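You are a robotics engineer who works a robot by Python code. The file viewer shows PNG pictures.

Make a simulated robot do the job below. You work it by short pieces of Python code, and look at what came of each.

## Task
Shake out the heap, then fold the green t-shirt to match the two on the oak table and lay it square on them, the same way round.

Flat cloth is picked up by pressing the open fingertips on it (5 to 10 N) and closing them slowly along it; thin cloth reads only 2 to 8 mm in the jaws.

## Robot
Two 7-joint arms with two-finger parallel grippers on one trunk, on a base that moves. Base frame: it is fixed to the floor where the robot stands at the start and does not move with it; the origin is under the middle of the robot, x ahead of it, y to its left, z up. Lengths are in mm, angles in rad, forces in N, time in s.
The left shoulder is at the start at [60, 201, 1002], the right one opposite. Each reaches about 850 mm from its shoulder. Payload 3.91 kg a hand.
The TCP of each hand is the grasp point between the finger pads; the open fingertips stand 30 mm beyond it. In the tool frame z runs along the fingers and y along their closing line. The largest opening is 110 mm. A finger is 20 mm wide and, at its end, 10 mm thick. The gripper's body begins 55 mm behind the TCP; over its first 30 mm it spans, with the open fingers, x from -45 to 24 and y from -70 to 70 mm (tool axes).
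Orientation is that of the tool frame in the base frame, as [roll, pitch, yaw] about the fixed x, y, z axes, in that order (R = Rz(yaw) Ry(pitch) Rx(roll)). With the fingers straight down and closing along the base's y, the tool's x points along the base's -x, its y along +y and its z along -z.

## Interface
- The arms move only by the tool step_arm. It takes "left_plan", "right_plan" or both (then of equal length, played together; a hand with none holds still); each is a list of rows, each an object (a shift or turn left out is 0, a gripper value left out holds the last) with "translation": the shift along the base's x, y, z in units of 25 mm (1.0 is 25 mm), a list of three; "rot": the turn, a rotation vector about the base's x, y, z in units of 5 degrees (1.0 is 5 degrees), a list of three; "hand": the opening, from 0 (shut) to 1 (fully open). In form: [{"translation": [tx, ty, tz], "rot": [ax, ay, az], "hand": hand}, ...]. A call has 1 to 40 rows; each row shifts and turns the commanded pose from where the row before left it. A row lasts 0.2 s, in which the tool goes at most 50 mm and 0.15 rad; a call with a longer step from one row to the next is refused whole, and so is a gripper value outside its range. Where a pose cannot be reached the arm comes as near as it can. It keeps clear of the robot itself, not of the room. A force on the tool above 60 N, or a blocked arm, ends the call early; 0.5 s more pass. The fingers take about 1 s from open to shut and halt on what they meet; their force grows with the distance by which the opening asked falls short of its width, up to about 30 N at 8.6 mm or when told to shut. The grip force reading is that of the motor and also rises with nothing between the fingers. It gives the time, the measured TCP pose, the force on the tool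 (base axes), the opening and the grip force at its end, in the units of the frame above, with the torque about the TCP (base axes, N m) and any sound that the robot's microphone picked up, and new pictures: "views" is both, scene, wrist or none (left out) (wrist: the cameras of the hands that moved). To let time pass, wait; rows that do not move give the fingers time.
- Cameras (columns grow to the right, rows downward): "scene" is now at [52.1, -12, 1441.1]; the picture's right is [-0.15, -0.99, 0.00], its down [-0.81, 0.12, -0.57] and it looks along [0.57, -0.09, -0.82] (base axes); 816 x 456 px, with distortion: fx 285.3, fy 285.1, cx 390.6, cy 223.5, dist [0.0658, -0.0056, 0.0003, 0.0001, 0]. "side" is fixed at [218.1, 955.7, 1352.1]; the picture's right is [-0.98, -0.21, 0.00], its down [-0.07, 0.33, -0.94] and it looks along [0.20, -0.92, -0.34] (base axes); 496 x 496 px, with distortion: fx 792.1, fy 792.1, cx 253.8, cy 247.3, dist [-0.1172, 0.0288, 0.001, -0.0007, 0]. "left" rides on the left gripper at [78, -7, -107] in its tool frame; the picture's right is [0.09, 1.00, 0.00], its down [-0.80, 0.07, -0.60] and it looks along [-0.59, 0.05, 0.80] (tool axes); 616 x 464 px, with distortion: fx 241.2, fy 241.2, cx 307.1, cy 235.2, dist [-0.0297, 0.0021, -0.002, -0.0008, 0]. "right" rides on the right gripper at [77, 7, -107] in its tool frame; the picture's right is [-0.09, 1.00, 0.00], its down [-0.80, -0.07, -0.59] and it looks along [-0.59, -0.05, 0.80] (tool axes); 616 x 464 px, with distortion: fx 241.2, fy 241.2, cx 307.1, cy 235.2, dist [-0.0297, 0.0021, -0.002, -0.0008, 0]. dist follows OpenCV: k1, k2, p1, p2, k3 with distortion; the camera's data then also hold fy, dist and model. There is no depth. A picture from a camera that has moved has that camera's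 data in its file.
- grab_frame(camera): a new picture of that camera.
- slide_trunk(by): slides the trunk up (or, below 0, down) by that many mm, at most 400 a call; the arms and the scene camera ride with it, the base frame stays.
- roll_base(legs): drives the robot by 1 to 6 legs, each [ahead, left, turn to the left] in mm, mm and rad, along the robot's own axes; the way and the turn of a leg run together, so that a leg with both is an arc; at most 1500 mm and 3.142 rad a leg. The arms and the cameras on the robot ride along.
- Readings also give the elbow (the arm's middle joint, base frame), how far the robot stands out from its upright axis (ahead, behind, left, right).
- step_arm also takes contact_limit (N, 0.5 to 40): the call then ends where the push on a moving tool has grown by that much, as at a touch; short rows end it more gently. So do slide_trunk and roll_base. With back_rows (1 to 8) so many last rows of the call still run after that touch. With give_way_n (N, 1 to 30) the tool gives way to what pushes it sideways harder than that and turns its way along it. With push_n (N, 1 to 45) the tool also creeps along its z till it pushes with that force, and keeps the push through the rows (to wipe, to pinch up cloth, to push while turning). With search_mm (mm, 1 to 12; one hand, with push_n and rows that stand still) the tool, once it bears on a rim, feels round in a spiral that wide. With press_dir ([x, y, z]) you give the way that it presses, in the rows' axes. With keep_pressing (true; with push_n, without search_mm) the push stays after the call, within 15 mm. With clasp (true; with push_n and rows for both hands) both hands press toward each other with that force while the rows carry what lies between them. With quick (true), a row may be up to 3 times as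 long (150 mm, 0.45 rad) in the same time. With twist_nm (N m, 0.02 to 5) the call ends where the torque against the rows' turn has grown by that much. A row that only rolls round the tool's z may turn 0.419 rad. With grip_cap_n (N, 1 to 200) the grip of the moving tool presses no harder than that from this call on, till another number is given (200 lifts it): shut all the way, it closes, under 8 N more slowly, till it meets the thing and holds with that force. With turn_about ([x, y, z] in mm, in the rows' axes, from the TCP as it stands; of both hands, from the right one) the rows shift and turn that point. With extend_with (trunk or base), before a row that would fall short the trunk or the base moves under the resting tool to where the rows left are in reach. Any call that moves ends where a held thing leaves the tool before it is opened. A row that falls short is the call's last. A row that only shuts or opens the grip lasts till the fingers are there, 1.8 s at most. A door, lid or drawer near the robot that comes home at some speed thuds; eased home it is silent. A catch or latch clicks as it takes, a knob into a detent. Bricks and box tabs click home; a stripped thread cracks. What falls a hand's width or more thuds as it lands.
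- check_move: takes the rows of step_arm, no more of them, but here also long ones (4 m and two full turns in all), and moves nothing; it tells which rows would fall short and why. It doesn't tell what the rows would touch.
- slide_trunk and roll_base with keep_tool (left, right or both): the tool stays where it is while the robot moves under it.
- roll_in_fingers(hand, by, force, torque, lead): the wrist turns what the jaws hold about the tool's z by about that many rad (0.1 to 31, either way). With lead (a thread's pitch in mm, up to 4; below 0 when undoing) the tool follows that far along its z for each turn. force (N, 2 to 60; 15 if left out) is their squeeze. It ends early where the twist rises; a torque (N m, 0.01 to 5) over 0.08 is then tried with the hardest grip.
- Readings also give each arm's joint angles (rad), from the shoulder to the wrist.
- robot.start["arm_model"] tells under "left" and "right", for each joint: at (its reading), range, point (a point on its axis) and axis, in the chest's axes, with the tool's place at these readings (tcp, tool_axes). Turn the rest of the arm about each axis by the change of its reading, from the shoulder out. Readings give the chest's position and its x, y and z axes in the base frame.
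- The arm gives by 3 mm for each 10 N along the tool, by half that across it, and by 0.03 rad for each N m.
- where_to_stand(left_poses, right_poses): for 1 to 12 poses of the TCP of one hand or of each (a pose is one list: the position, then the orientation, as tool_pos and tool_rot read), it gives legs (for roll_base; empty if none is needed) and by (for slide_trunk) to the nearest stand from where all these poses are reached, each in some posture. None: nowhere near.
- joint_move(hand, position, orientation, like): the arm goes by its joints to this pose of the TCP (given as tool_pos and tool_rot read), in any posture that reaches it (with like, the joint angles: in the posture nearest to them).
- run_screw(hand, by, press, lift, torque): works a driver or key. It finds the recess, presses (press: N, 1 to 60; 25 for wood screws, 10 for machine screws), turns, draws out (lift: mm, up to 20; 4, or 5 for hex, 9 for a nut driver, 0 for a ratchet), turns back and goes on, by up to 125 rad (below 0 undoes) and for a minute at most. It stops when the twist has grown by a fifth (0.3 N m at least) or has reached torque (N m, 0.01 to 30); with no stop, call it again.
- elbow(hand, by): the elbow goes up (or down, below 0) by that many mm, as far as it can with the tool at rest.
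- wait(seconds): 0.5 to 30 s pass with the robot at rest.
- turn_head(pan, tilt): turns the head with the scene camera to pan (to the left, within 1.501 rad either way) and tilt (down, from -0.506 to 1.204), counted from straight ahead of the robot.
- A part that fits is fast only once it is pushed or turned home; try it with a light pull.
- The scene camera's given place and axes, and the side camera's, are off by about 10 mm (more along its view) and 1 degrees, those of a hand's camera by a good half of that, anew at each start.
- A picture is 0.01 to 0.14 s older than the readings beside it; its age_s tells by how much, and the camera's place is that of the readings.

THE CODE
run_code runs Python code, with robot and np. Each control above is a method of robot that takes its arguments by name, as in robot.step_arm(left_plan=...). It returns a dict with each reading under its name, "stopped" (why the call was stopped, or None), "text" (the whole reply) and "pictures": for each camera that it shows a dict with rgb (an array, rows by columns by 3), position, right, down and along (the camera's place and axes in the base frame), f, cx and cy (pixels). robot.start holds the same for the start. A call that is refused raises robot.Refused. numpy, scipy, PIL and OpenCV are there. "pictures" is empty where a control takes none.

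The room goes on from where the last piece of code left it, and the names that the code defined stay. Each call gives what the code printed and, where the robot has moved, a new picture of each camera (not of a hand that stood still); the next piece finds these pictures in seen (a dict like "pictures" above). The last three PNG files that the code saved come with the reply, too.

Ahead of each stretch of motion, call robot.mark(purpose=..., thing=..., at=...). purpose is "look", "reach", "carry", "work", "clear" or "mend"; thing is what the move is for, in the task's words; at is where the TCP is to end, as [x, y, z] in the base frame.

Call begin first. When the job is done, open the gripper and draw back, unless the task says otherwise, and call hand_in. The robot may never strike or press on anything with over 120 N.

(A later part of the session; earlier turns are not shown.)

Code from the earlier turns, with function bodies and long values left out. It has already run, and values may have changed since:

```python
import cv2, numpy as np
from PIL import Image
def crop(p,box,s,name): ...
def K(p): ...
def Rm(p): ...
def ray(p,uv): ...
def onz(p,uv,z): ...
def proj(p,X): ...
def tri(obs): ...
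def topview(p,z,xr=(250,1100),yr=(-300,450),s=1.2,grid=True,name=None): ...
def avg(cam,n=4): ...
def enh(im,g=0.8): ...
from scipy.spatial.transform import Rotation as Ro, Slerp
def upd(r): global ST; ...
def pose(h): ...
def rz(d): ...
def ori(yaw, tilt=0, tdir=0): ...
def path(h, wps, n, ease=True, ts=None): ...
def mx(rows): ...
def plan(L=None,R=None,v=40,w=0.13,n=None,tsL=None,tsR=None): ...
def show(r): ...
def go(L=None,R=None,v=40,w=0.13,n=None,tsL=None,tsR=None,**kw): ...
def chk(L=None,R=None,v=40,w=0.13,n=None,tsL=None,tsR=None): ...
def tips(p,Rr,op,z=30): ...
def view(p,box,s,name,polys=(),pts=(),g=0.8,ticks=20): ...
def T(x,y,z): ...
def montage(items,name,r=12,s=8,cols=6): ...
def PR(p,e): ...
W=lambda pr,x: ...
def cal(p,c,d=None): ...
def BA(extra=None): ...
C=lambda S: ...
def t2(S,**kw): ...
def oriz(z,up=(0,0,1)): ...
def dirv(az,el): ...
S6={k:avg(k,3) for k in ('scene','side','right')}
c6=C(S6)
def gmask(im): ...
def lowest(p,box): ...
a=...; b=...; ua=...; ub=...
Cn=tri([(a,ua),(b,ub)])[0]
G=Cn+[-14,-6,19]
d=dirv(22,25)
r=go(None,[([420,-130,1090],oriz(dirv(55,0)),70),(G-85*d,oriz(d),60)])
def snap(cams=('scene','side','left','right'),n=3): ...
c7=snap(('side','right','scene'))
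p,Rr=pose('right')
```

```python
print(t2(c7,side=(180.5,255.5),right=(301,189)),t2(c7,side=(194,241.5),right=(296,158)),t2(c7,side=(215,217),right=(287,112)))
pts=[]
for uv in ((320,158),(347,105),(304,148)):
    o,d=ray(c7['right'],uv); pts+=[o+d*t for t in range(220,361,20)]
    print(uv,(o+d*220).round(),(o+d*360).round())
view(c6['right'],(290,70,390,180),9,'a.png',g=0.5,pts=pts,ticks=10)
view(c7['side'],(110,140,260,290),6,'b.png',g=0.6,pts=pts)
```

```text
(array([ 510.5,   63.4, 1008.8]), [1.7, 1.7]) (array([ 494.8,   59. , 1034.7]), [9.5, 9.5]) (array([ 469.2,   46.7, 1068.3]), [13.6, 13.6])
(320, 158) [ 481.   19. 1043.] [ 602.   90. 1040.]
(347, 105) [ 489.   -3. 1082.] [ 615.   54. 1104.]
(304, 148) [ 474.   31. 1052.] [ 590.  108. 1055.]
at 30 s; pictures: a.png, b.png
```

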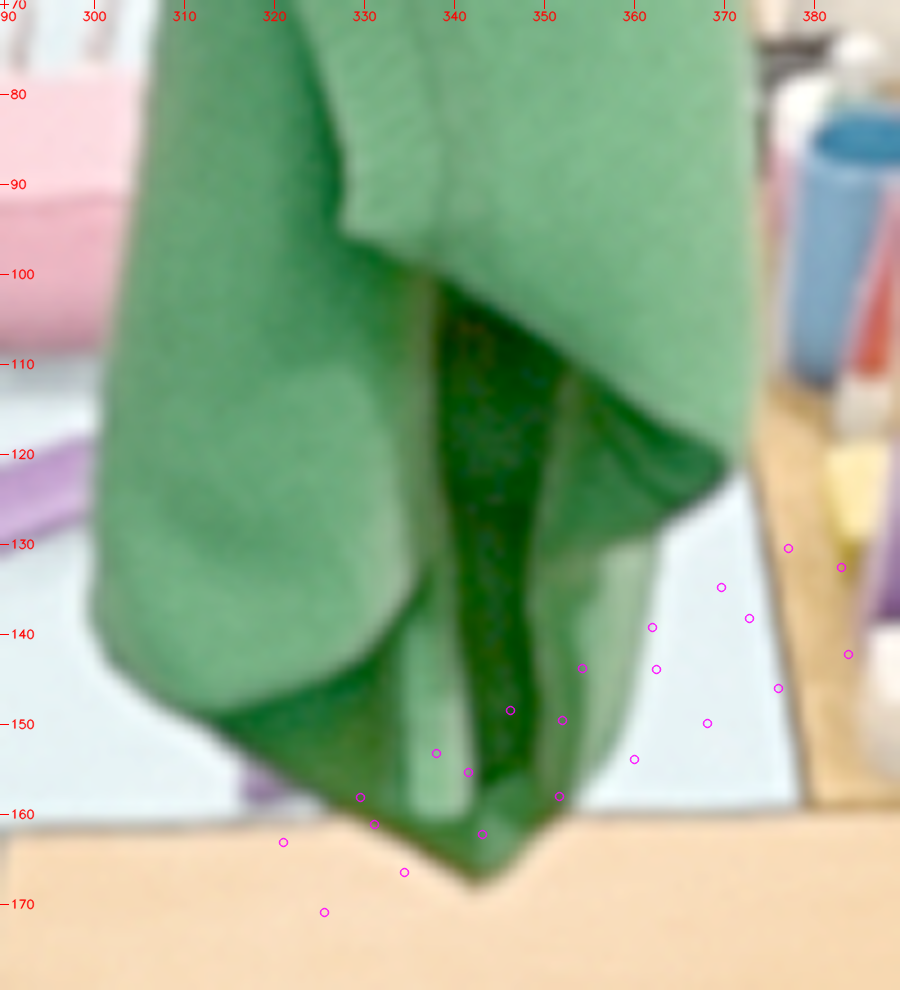

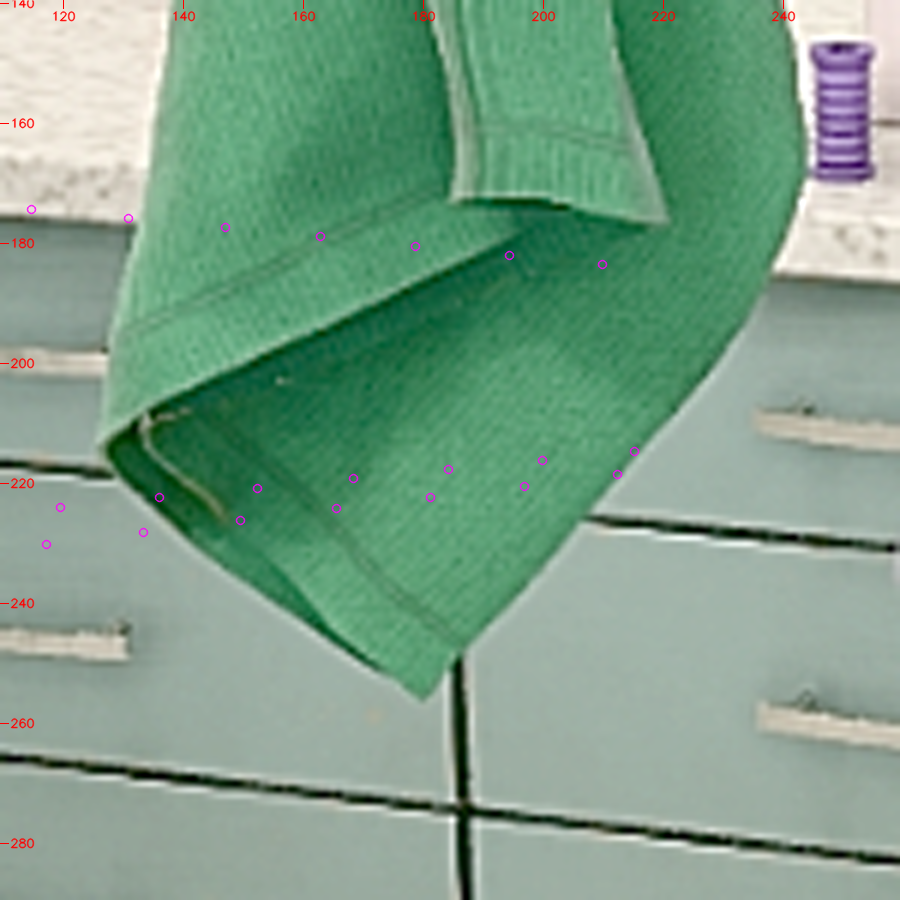

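```python
d=dirv(20,25); G=np.array([521,66,1030.])-30*d; print(G)
robot.mark(purpose='reach',thing='green t-shirt, lowest hem corner',at=G.tolist())
r=go(None,[(G-55*d,oriz(d),44),(G,oriz(d),44)],v=25)
c8=snap(('side','right'),2);p,Rr=pose('right')
view(c8['right'],(200,40,400,280),4,'a.png',g=0.5)
view(c8['side'],(110,170,270,300),6,'b.png',g=0.6)
```

```text
[ 495.45047781   56.70073442 1017.32145215]
t 32.8 stopped None
left [469.2, 71.3, 1396.8] [2.728, 0.328, 2.196] F [-0.1, 0.0, -0.5] open 3.2 grip 29.8 q [-0.59, 0.339, 0.246, 1.004, -0.682, 1.63, -0.258] elb [153.0, 252.0, 1432.0]
right [494.5, 56.4, 1018.3] [0.011, -1.136, -2.794] F [-0.7, 0.4, -0.2] open 44.0 grip 0.0 q [0.305, 1.639, 0.721, 1.939, 2.323, 1.621, -1.157] elb [382.0, -289.0, 1055.0]
at 33 s; pictures: scene, right, side, a.png, b.png
```

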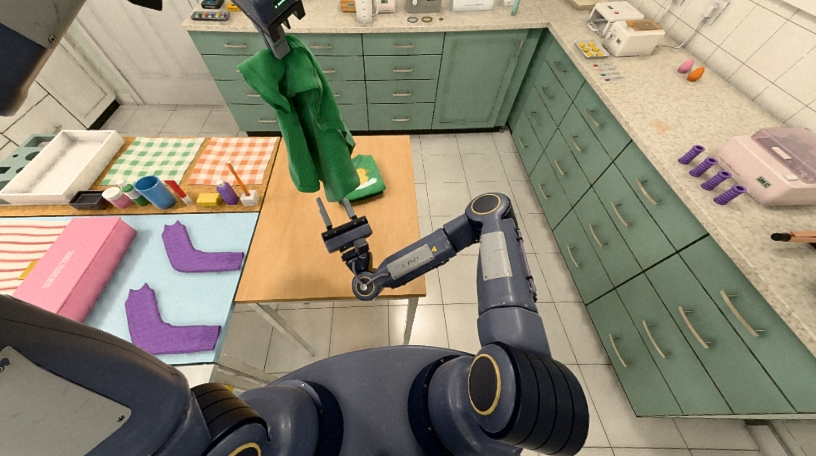

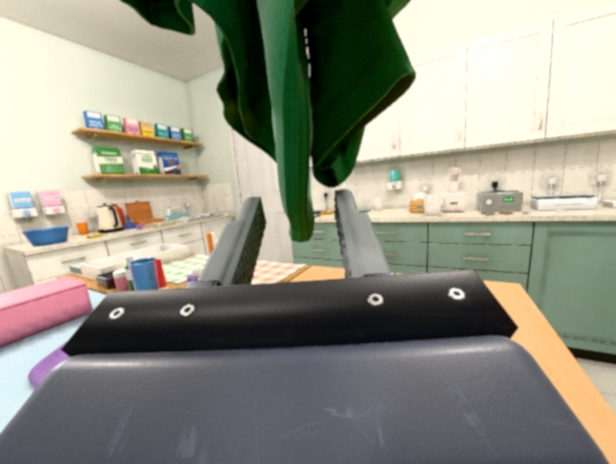

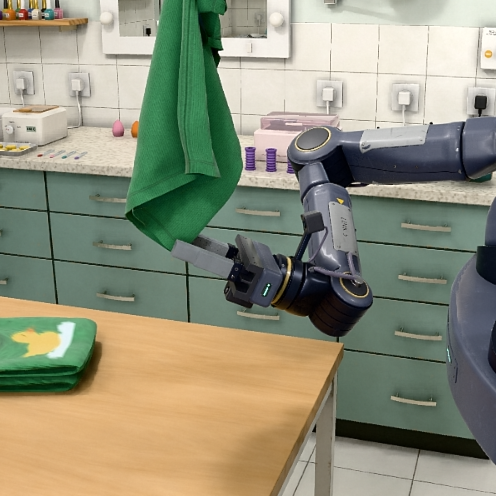

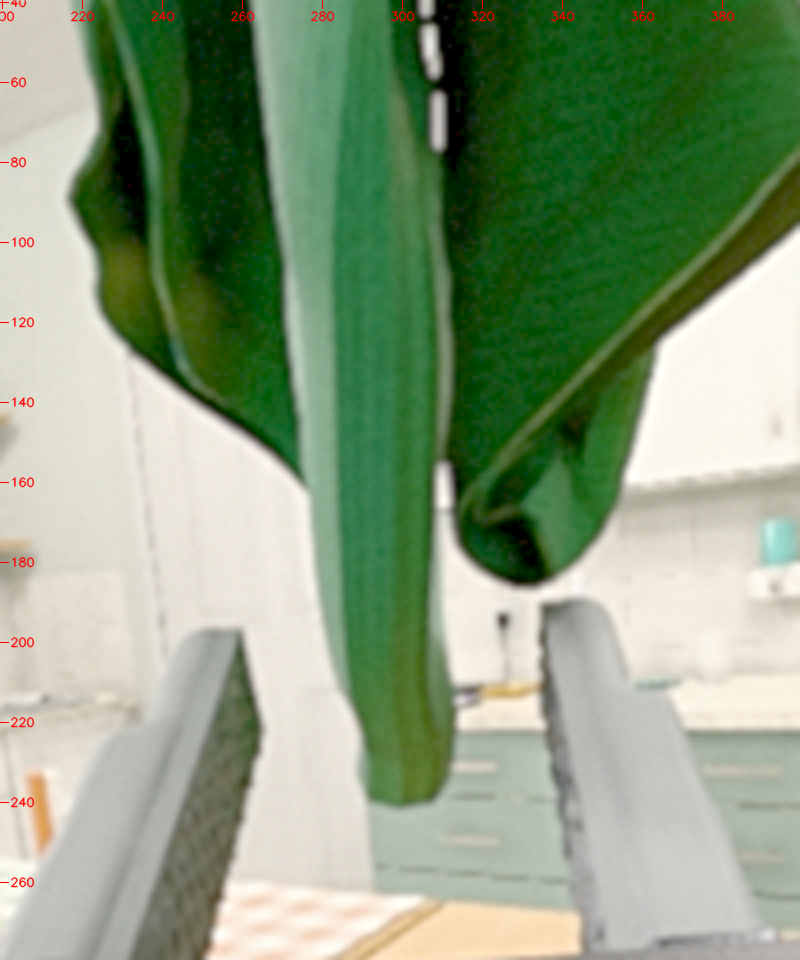

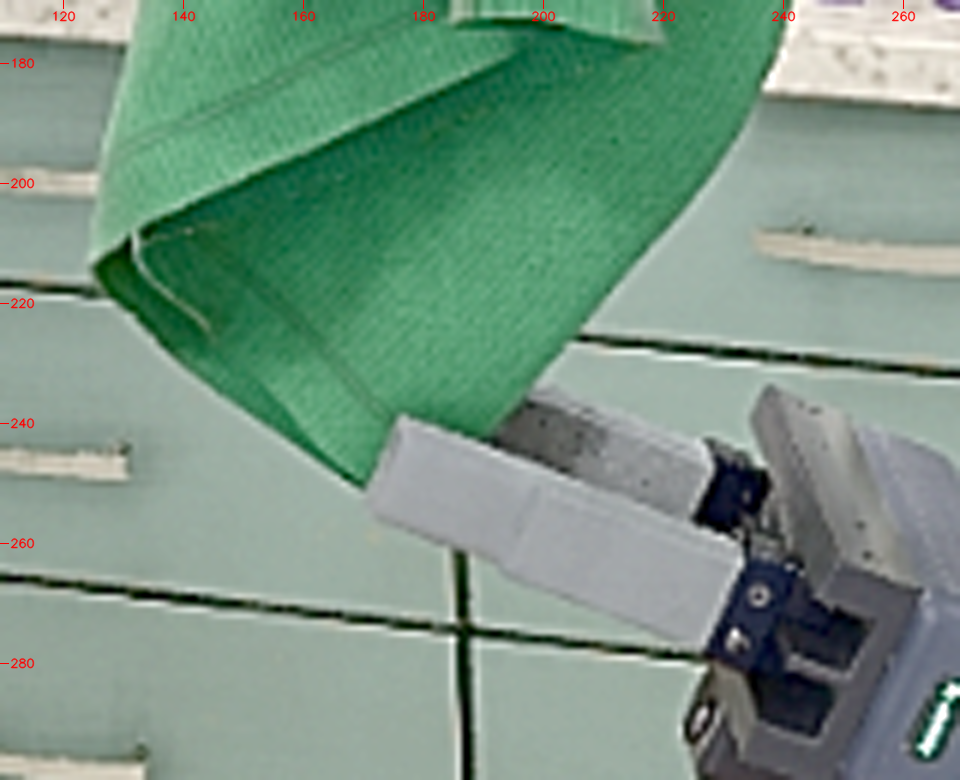

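```python
r=upd(robot.step_arm(right_plan=[{'hand':0.25},{'hand':0.1},{'hand':0}])); show(r)
def sim(pl):
    out={}
    for h in('left','right'):
        p,Rr=pose(h);L=[(p,Rr)]
        for row in pl.get(h+'_plan',[{}]*len(list(pl.values())[0])):
            p=p+25*np.array(row.get('translation',[0,0,0]));Rr=Ro.from_rotvec(np.radians(5*np.array(row.get('rot',[0,0,0]))))*Rr;L.append((p,Rr))
        out[h]=L
    return out
def tipd(pl,z=22):
    s=sim(pl);return [int(np.linalg.norm(W(a,[0,0,z])-W(b,[0,0,z]))) for a,b in zip(s['left'],s['right'])]
Lw=[([475,110,1320],ori(-55,25,-10),0),([478,170,1230],ori(-65,20,-40),0),([480,190,1130],ori(-75,25,-75),0)]
Rw=[([460,-70,1080],oriz(dirv(55,-5)),0),([460,-110,1200],ori(-90,50,80),0),([470,-70,1320],ori(-90,0,90),0)]
ts=[.33,.66,1]
chk(Lw,Rw,tsL=ts,tsR=ts);print(tipd(plan(Lw,Rw,tsL=ts,tsR=ts)))
```

```text
t 39.1 stopped None
left [469.2, 71.3, 1396.8] [2.728, 0.328, 2.196] F [-0.4, -0.3, -0.1] open 3.2 grip 30.4 q [-0.59, 0.339, 0.246, 1.004, -0.682, 1.63, -0.26] elb [153.0, 252.0, 1432.0]
right [494.6, 56.0, 1018.1] [0.009, -1.14, -2.792] F [-0.6, 0.5, 0.0] open 2.9 grip 8.5 q [0.307, 1.637, 0.723, 1.941, 2.325, 1.621, -1.157] elb [381.0, -290.0, 1055.0]
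23 rows: every row is in reach
[352, 348, 341, 331, 318, 306, 295, 285, 275, 265, 258, 254, 253, 255, 258, 261, 265, 271, 279, 287, 297, 305, 310, 313]
at 39 s; pictures: scene, right, side
```

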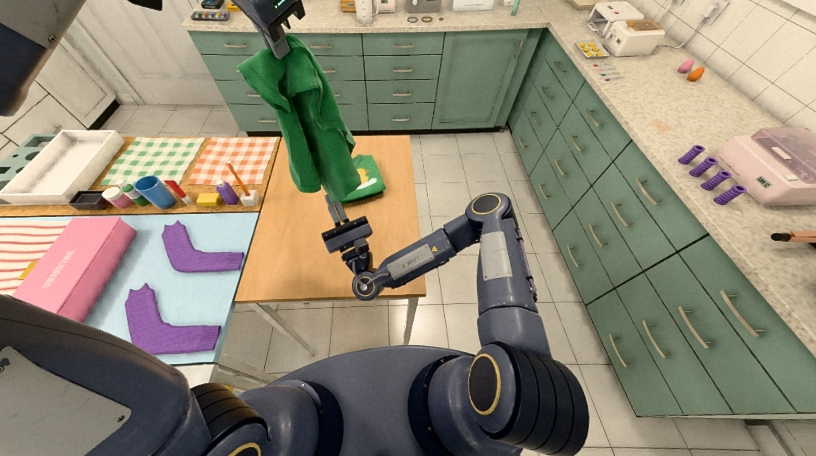

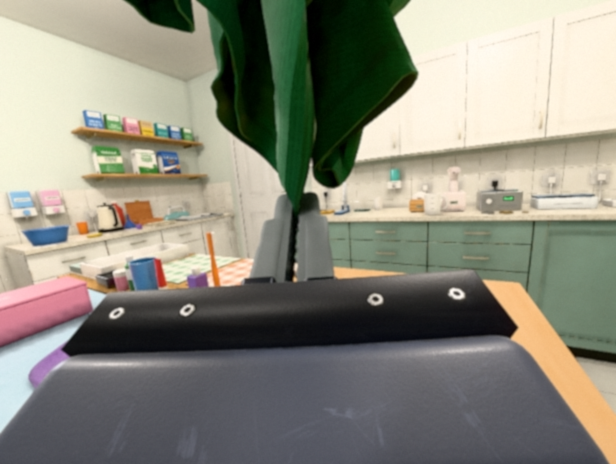

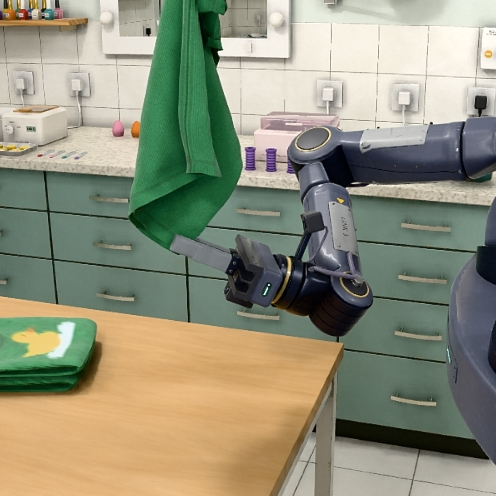

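```python
r=upd(robot.wait(seconds=0.5)); print(r['right_opening'],r['right_grasp_force'])
if r['right_opening']>0.8 and r['right_grasp_force']>15:
    robot.mark(purpose='work',thing='green t-shirt, pass it to the right hand by its hem corner',at=[470,-70,1320])
    r=go(Lw,Rw,tsL=ts,tsR=ts)
```

```text
2.9 8.2
at 40 s; pictures: scene, side
```

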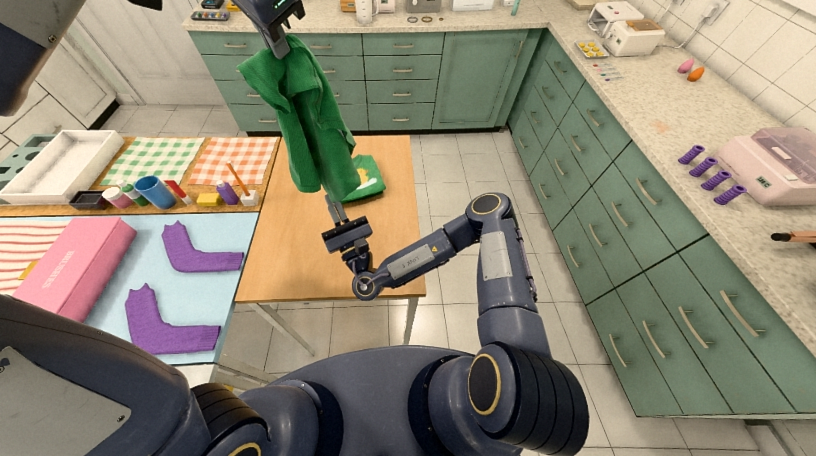

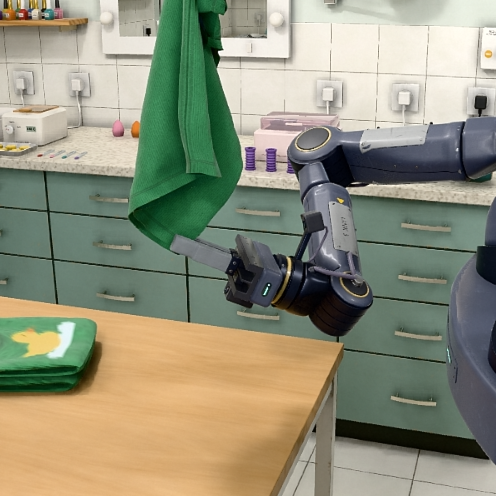

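```python
r=upd(robot.step_arm(right_plan=[{'hand':0},{'hand':0}])); print(r['right_opening'],r['right_grasp_force']); print(r['text'][-400:])
```

```text
2.9 8.0
, 1.941, 2.325, 1.621, -1.157]
right_elbow: [381.0, -290.0, 1055.0]
right joints allow a turn about the tool's z of: [4.363, -2.269]
trunk travel left (down, up): [-556.0, 34.0]
robot x, y, heading: [-1.5, -0.0, 0.001]
stands out: [530.0, 290.0, 330.0, 360.0]
chest position: [2.2, 0.1, 1110.8]
chest axes: [[1.0, 0.0, -0.002], [0.0, 1.0, -0.0001], [0.002, 0.0001, 1.0]]
head pan, tilt: [-0.15, 0.96]
at 40 s; pictures: scene, side
```

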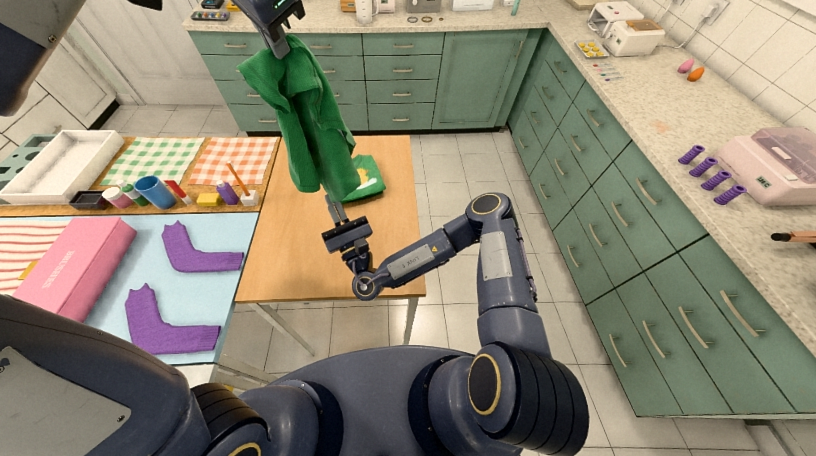

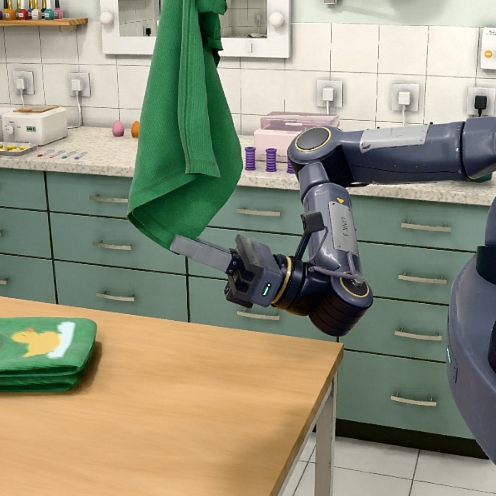

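```python
robot.mark(purpose='work',thing='green t-shirt, pass it to the right hand by its hem corner',at=[470,-70,1320])
r=go(Lw,Rw,tsL=ts,tsR=ts)
```

```text
t 45.8 stopped None
left [480.2, 188.8, 1129.6] [-3.14, 0.428, 1.836] F [-0.4, 0.0, 0.1] open 3.1 grip 29.9 q [0.103, 0.309, 0.148, 1.609, 0.017, 1.115, -1.297] elb [162.0, 322.0, 1410.0]
right [470.0, -69.3, 1320.2] [3.138, -0.007, 1.569] F [-0.2, 0.0, -0.4] open 2.9 grip 8.6 q [-0.344, 0.586, 0.506, 0.831, -0.562, 1.988, 2.203] elb [236.0, -239.0, 1398.0]
at 46 s; pictures: scene, right, left, side
```

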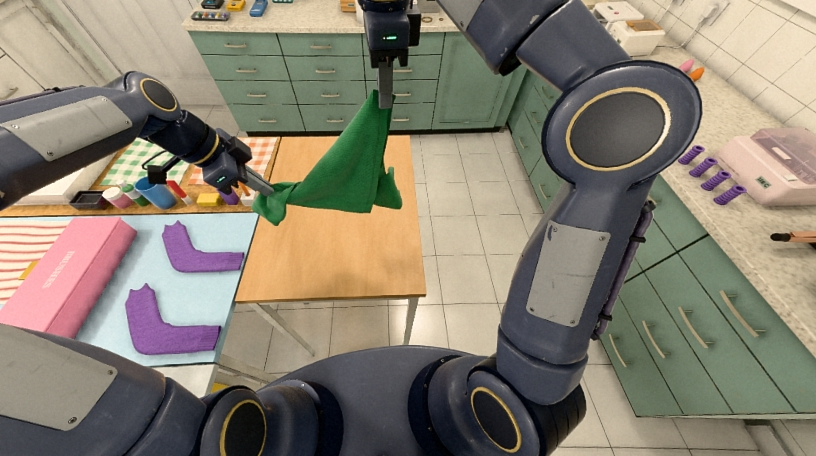

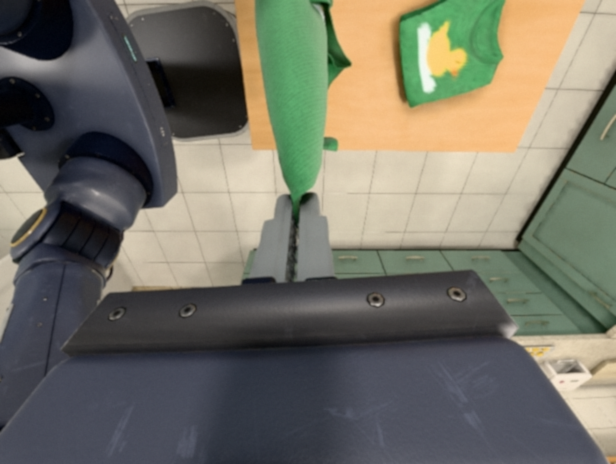

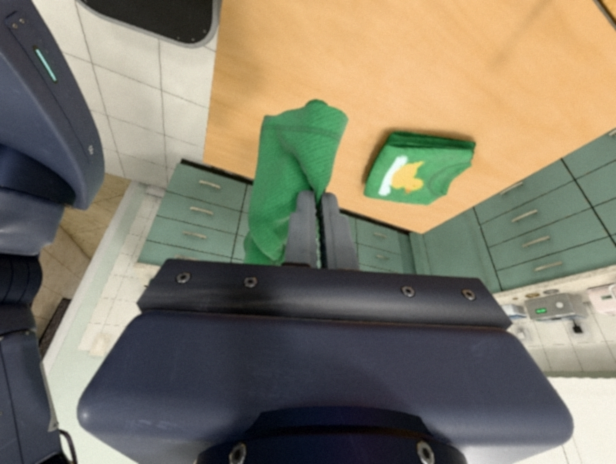

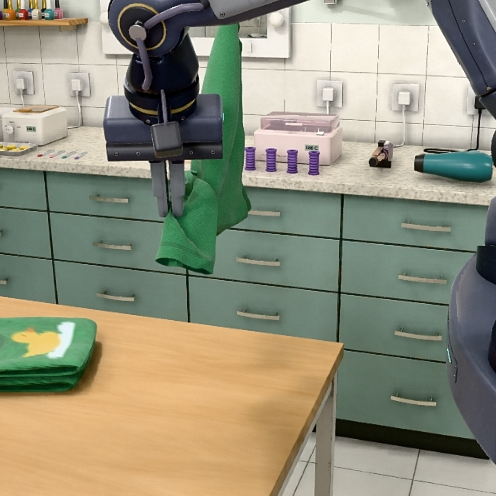

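```python
Lw=[([480,200,1130],ori(-77,30,-77),50),([480,215,1020],ori(-90,75,-90),60)]
r=chk(Lw)
if 'every row' in r['text']:
    robot.mark(purpose='reach',thing='green t-shirt, its hanging sleeve',at=[480,215,1020])
    pl=plan(Lw); pl['left_plan']=[{'hand':50/110}]+pl['left_plan']
    r=upd(robot.step_arm(**pl)); show(r)
```

```text
11 rows: every row is in reach
t 51.9 stopped None
left [479.2, 215.5, 1020.3] [3.133, 1.314, 1.562] F [-0.1, 0.3, 0.1] open 60.1 grip 0.1 q [0.675, 0.787, 0.312, 1.531, 0.656, 1.363, -2.293] elb [247.0, 424.0, 1284.0]
right [469.8, -68.8, 1320.3] [3.138, -0.007, 1.569] F [-0.1, -0.2, -0.6] open 2.9 grip 9.0 q [-0.344, 0.586, 0.506, 0.833, -0.562, 1.986, 2.203] elb [236.0, -239.0, 1398.0]
at 52 s; pictures: scene, left, side
```

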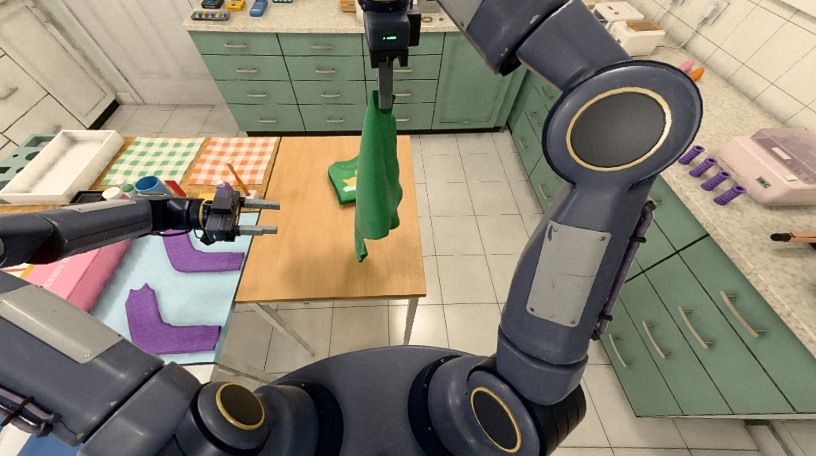

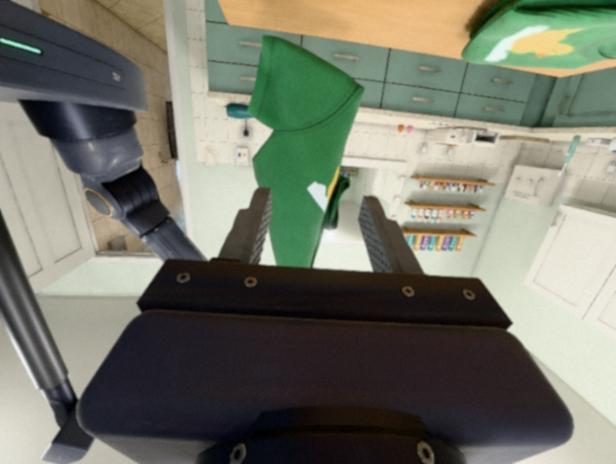

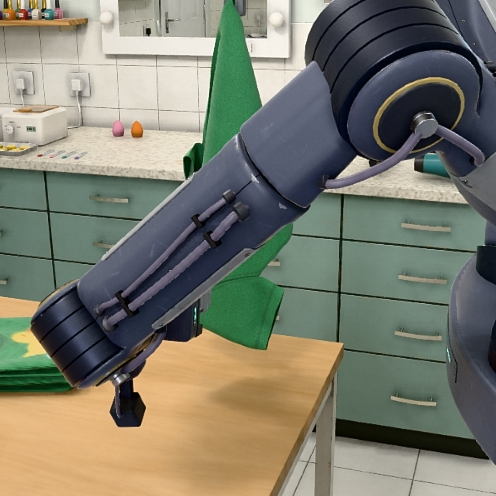

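```python
c9=snap()
a=view(c9['left'],(230,20,400,280),4.2,'a.png',g=0.55)
a=view(c9['scene'],(330,80,430,275),6,None,g=0.6); b=view(c9['side'],(170,0,310,360),3.25,None,g=0.6)
Image.fromarray(np.hstack([a,b])).save('b.png')
view(c9['right'],(220,0,400,220),5,'c.png',g=0.7)
```

```text
at 54 s; pictures: a.png, b.png, c.png
```

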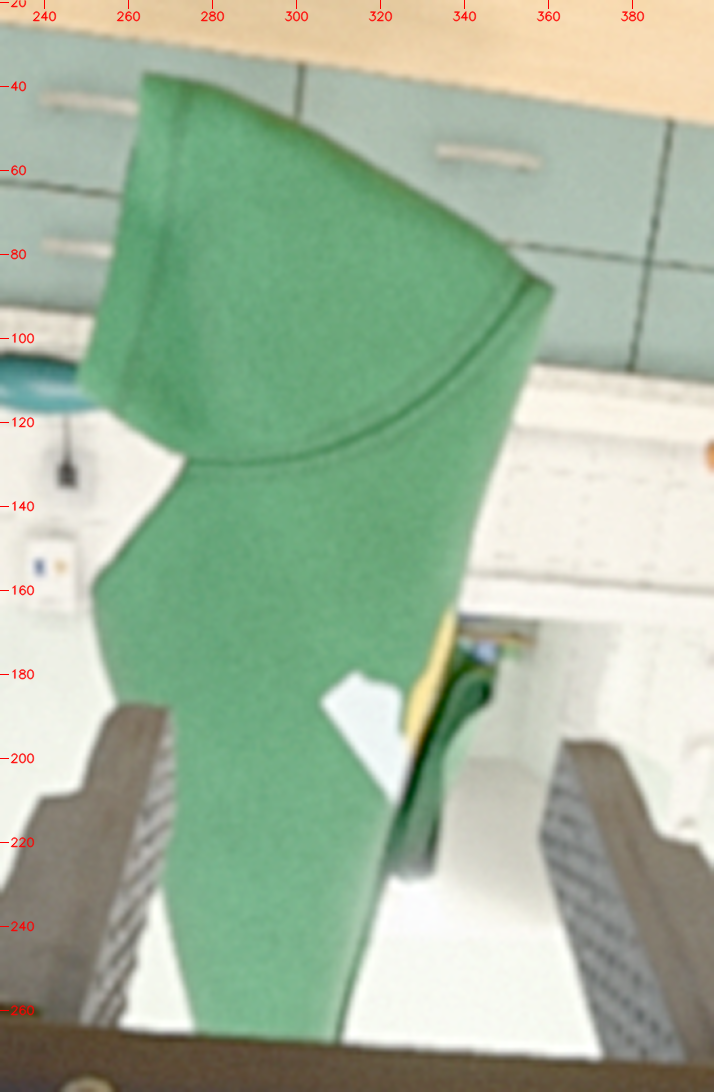

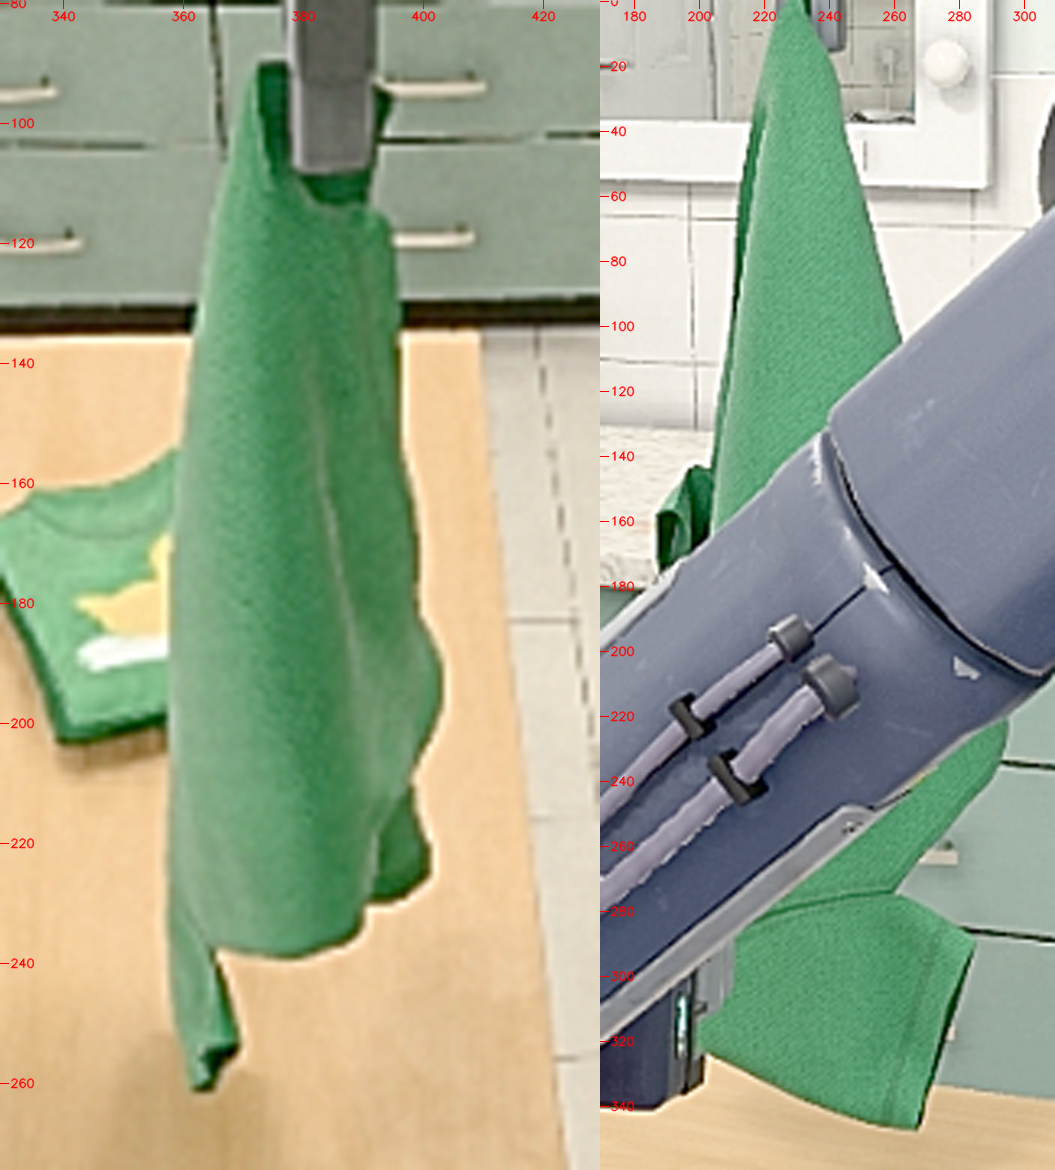

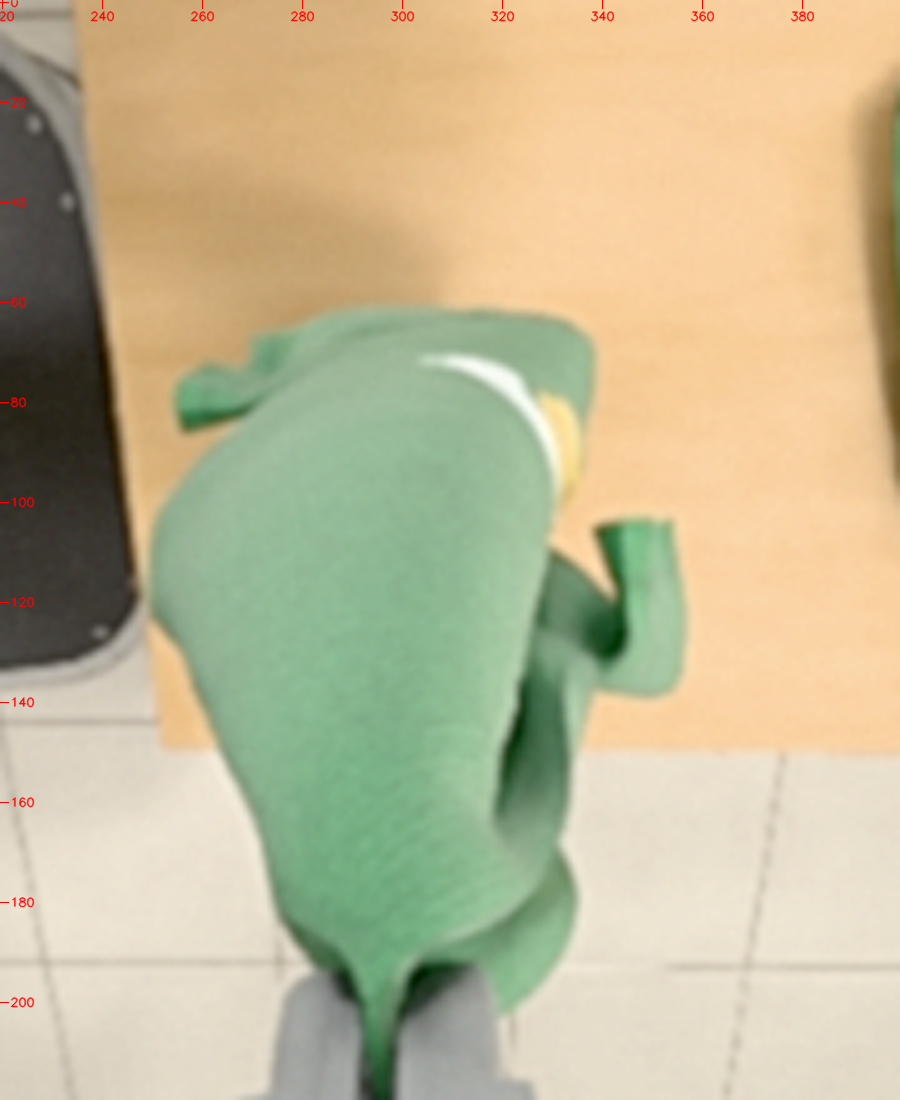

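```python
view(c9['left'],(300,150,370,245),11,'a.png',g=0.5,ticks=10)
view(c9['side'],(170,125,230,195),12,'b.png',g=0.5,ticks=10)
print(t2(c9,right=(348,104),left=(327,228)),t2(c9,right=(348,104),side=(189,158)),t2(c9,left=(327,228),side=(189,158)))
print(t2(c9,right=(340,106),left=(345,180)),t2(c9,right=(350,137),side=(199,143)))
print('left cuff top',t2(c9,left=(263.5,37),side=(267.5,347),scene=(363,261)),'left cuff under',t2(c9,left=(248,111),side=(284.5,289)),'shoulder',t2(c9,left=(356,85),side=(200,321.5)),'armpit',t2(c9,left=(274,129),side=(260.5,274.5)))
```

```text
(array([ 522.6,  -38.2, 1110.4]), [3.8, 3.8]) (array([ 527. ,  -38.3, 1105.5]), [0.2, 0.2]) (array([ 520.5,  -28.1, 1107.2]), [3.1, 3.1])
(array([ 533.3,  -49.3, 1028.6]), [6.9, 6.9]) (array([ 525.3,  -73.1, 1118.4]), [2.4, 2.4])
left cuff top (array([414.1,   3.5, 864.8]), [1.2, 2.3, 1.3]) left cuff under (array([393.2,  -8.4, 944. ]), [0.7, 0.7]) shoulder (array([513.7,  18.4, 903.4]), [13.4, 13.4]) armpit (array([426.6,  -9.5, 962.3]), [2.1, 2.1])
at 54 s; pictures: a.png, b.png
```

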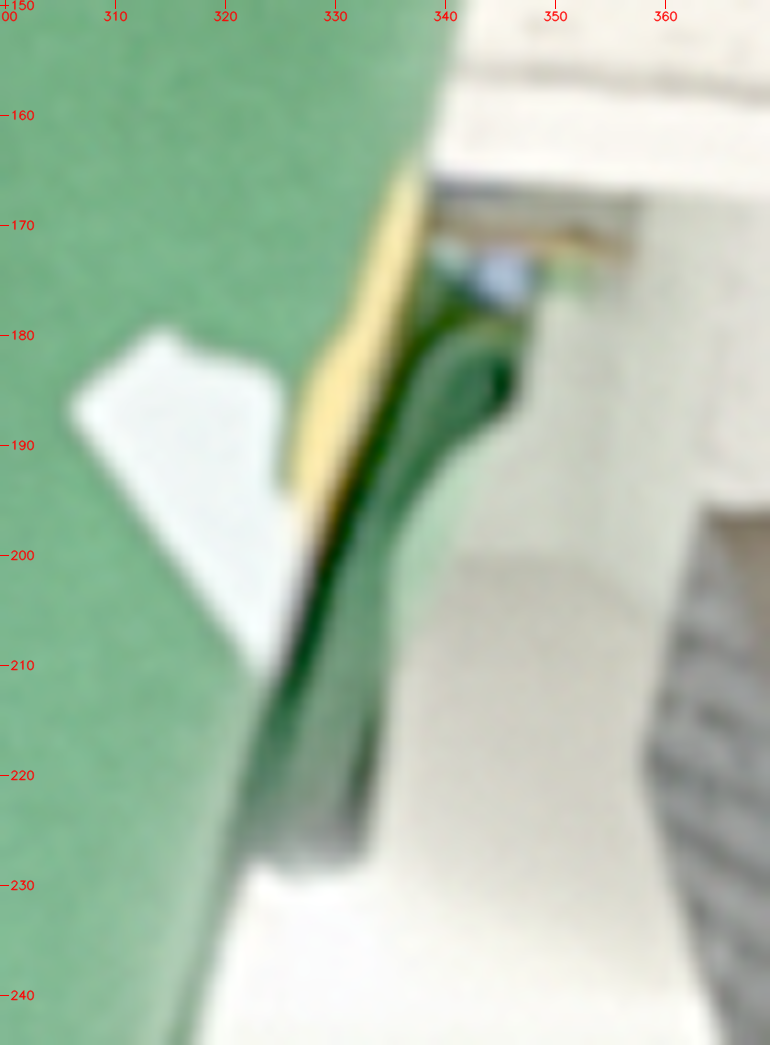

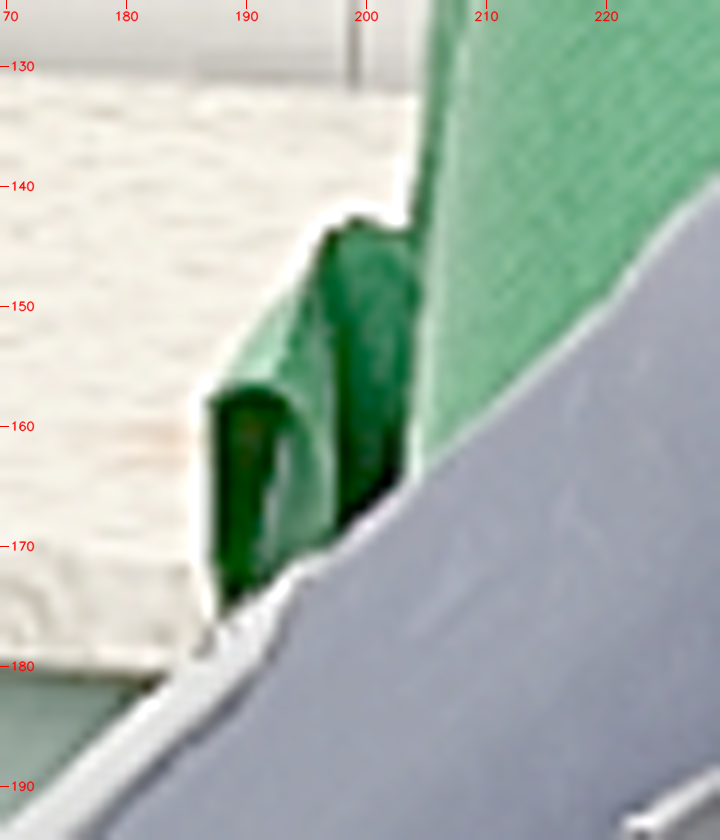

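```python
d=dirv(-100,-15)
Lw=[([548,55,1055],oriz(d,(0,0,-1)),40)]
r=chk(Lw)
if 'every row' in r['text']:
    robot.mark(purpose='reach',thing='green t-shirt, top of the hanging sleeve',at=[530,-55,1030])
    r=go(Lw,v=35)
    c10=snap();p,Rr=pose('left')
    view(c10['left'],(200,40,420,280),4.5,'a.png',g=0.5)
    a=view(c10['scene'],(330,120,430,275),6,None,g=0.6); b=view(c10['right'],(260,45,380,200),6,None,g=0.6)
    Image.fromarray(np.hstack([a,b])).save('b.png')
```

```text
7 rows: every row is in reach
t 56.5 stopped None
left [548.3, 54.5, 1055.5] [-3.115, 1.307, 1.426] F [0.1, 0.1, -0.5] open 40.1 grip 0.1 q [0.291, 0.962, 0.361, 1.279, 0.661, 1.286, -2.042] elb [326.0, 342.0, 1266.0]
right [469.9, -69.3, 1320.2] [3.138, -0.007, 1.569] F [0.0, -0.4, -0.8] open 2.9 grip 8.6 q [-0.344, 0.585, 0.506, 0.833, -0.562, 1.986, 2.203] elb [236.0, -239.0, 1398.0]
at 57 s; pictures: scene, left, side, a.png, b.png
```

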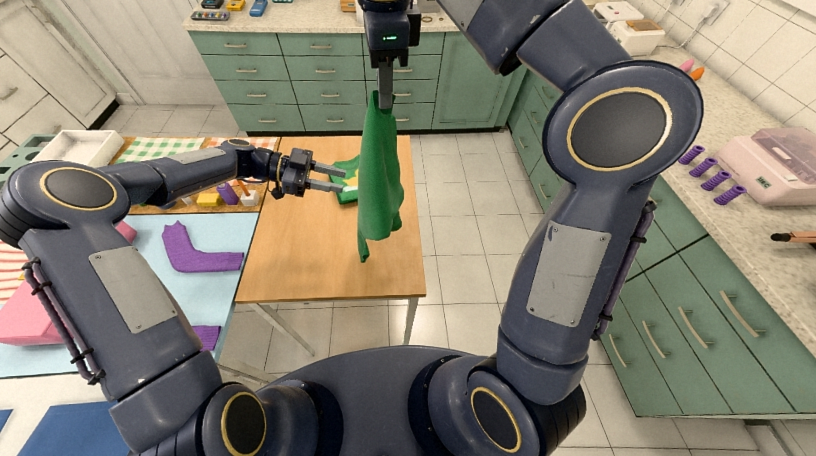

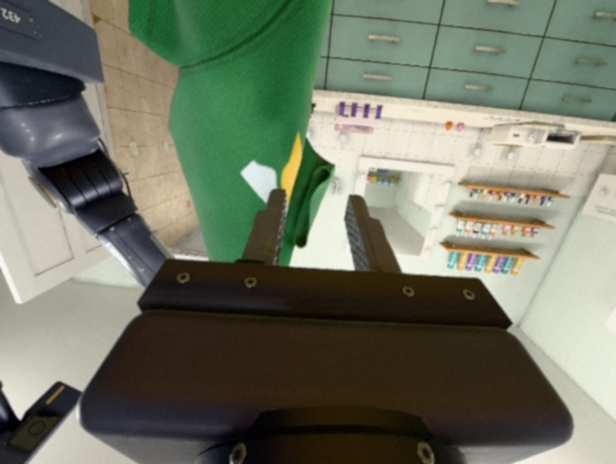

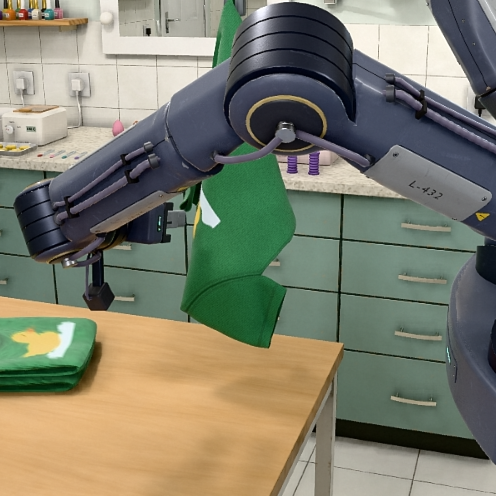

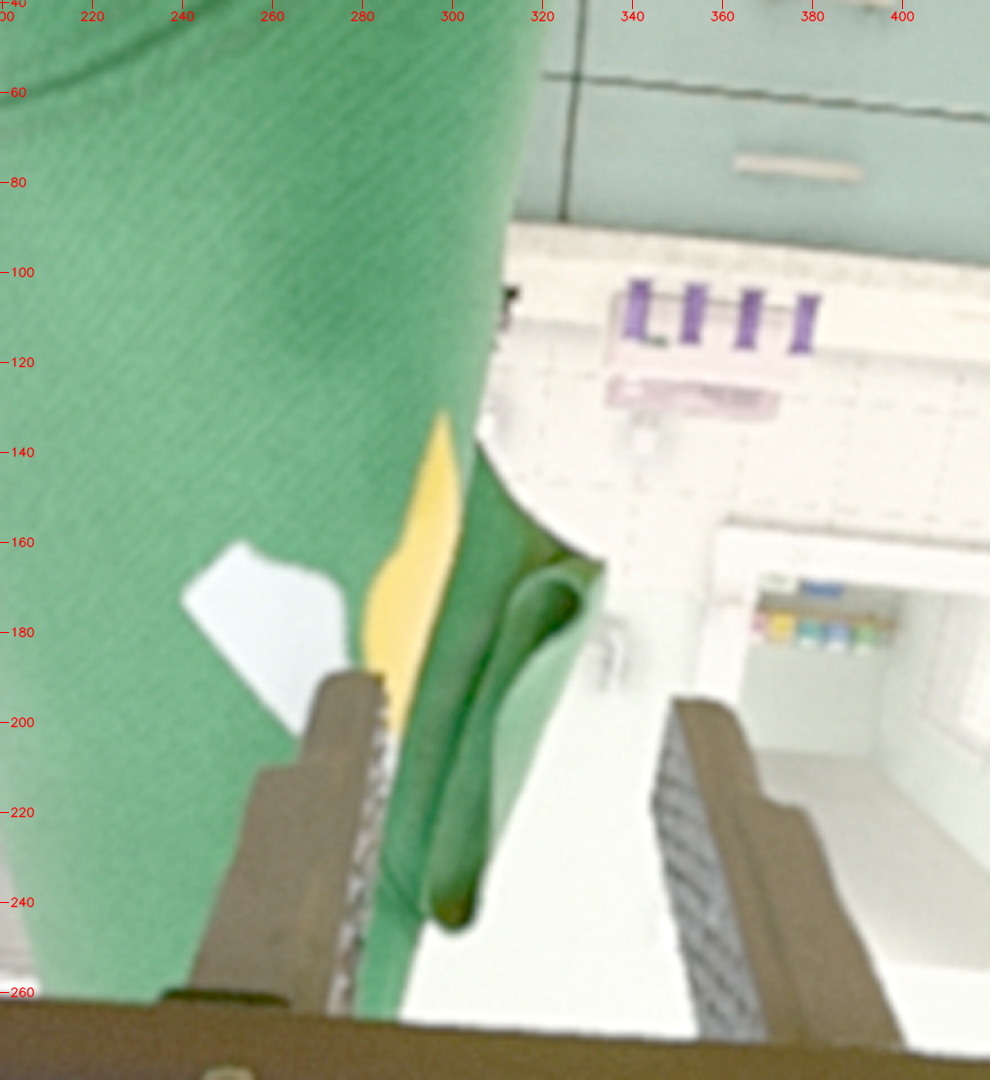

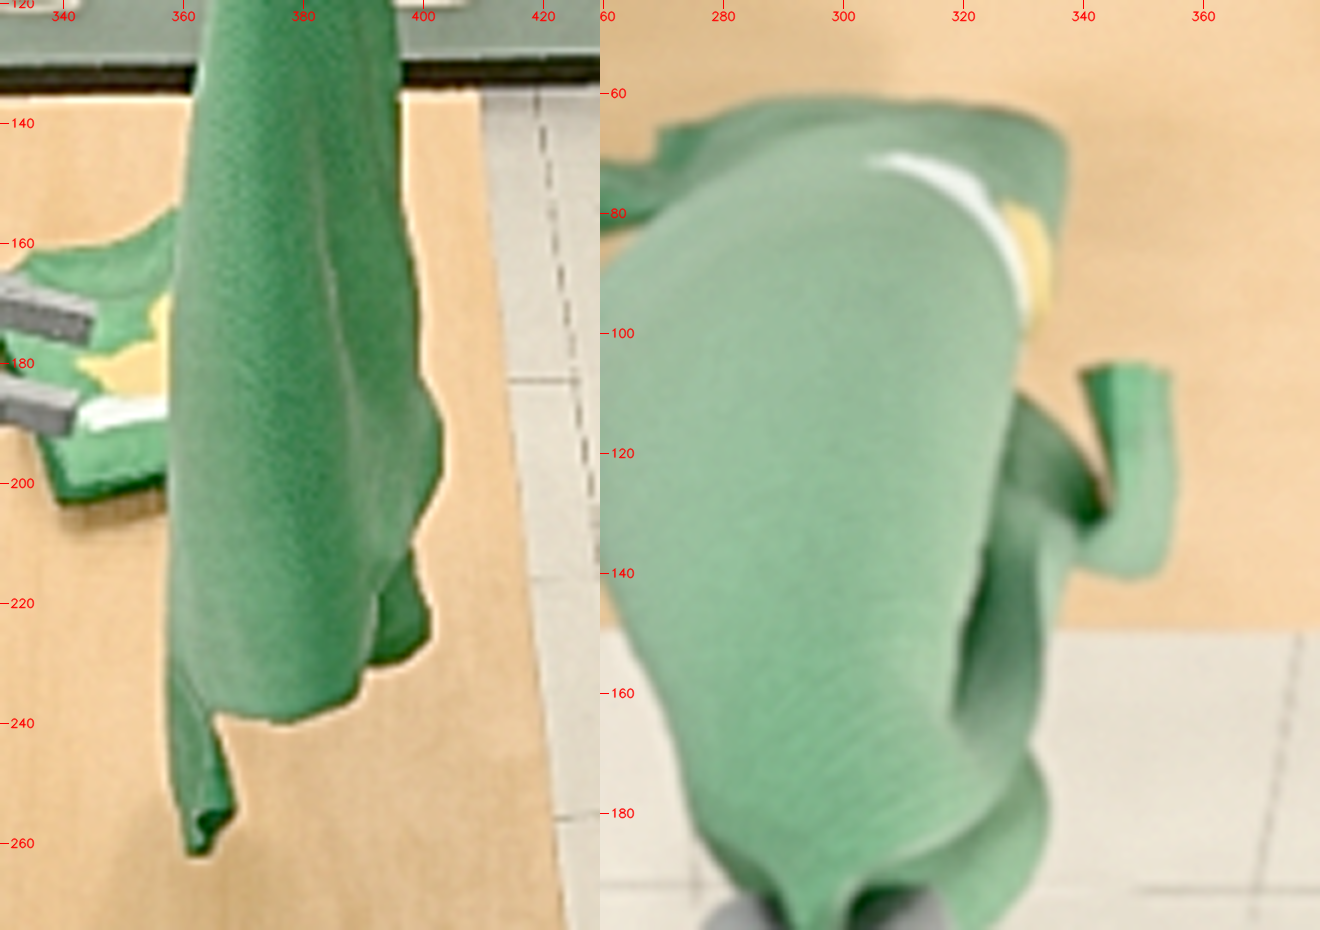

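```python
view(c10['side'],(160,170,220,230),12,'a.png',g=0.5,ticks=10)
print('top',tri([(c9['left'],(327.5,229)),(c10['left'],(300,246.5)),(c10['right'],(348.5,105))]))
print('low',tri([(c9['left'],(342.5,179.5)),(c10['left'],(323,166)),(c10['right'],(343,106))]))
print('bend',tri([(c9['left'],(348,178)),(c10['left'],(333.5,165))]),tri([(c10['right'],(347,135)),(c10['left'],(333.5,165))]))
print('tail',tri([(c9['left'],(337,163)),(c10['left'],(298,131)),(c10['right'],(328,79))]))
for z in (1020,1040): print(z,[onz(c10['right'],uv,z).round() for uv in ((339,106),(344,129),(329,110),(334,92),(331,100))])
```

```text
top (array([ 524.2,  -40. , 1111.4]), [4.2, 2.0, 2.7])
low (array([ 535.6,  -51.6, 1029.1]), [0.9, 4.0, 4.8])
bend (array([ 548.6,  -69.7, 1028.8]), [0.3, 0.3]) (array([ 542. ,  -92.8, 1030.2]), [5.6, 5.6])
tail (array([ 517.4,  -17.4, 1001.7]), [2.2, 2.7, 4.8])
1020 [array([ 526.,  -52., 1020.]), array([ 533.,  -85., 1020.]), array([ 511.,  -56., 1020.]), array([ 519.,  -33., 1020.]), array([ 514.,  -43., 1020.])]
1040 [array([ 524.,  -49., 1040.]), array([ 530.,  -81., 1040.]), array([ 509.,  -53., 1040.]), array([ 517.,  -31., 1040.]), array([ 513.,  -41., 1040.])]
at 57 s; pictures: a.png
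```

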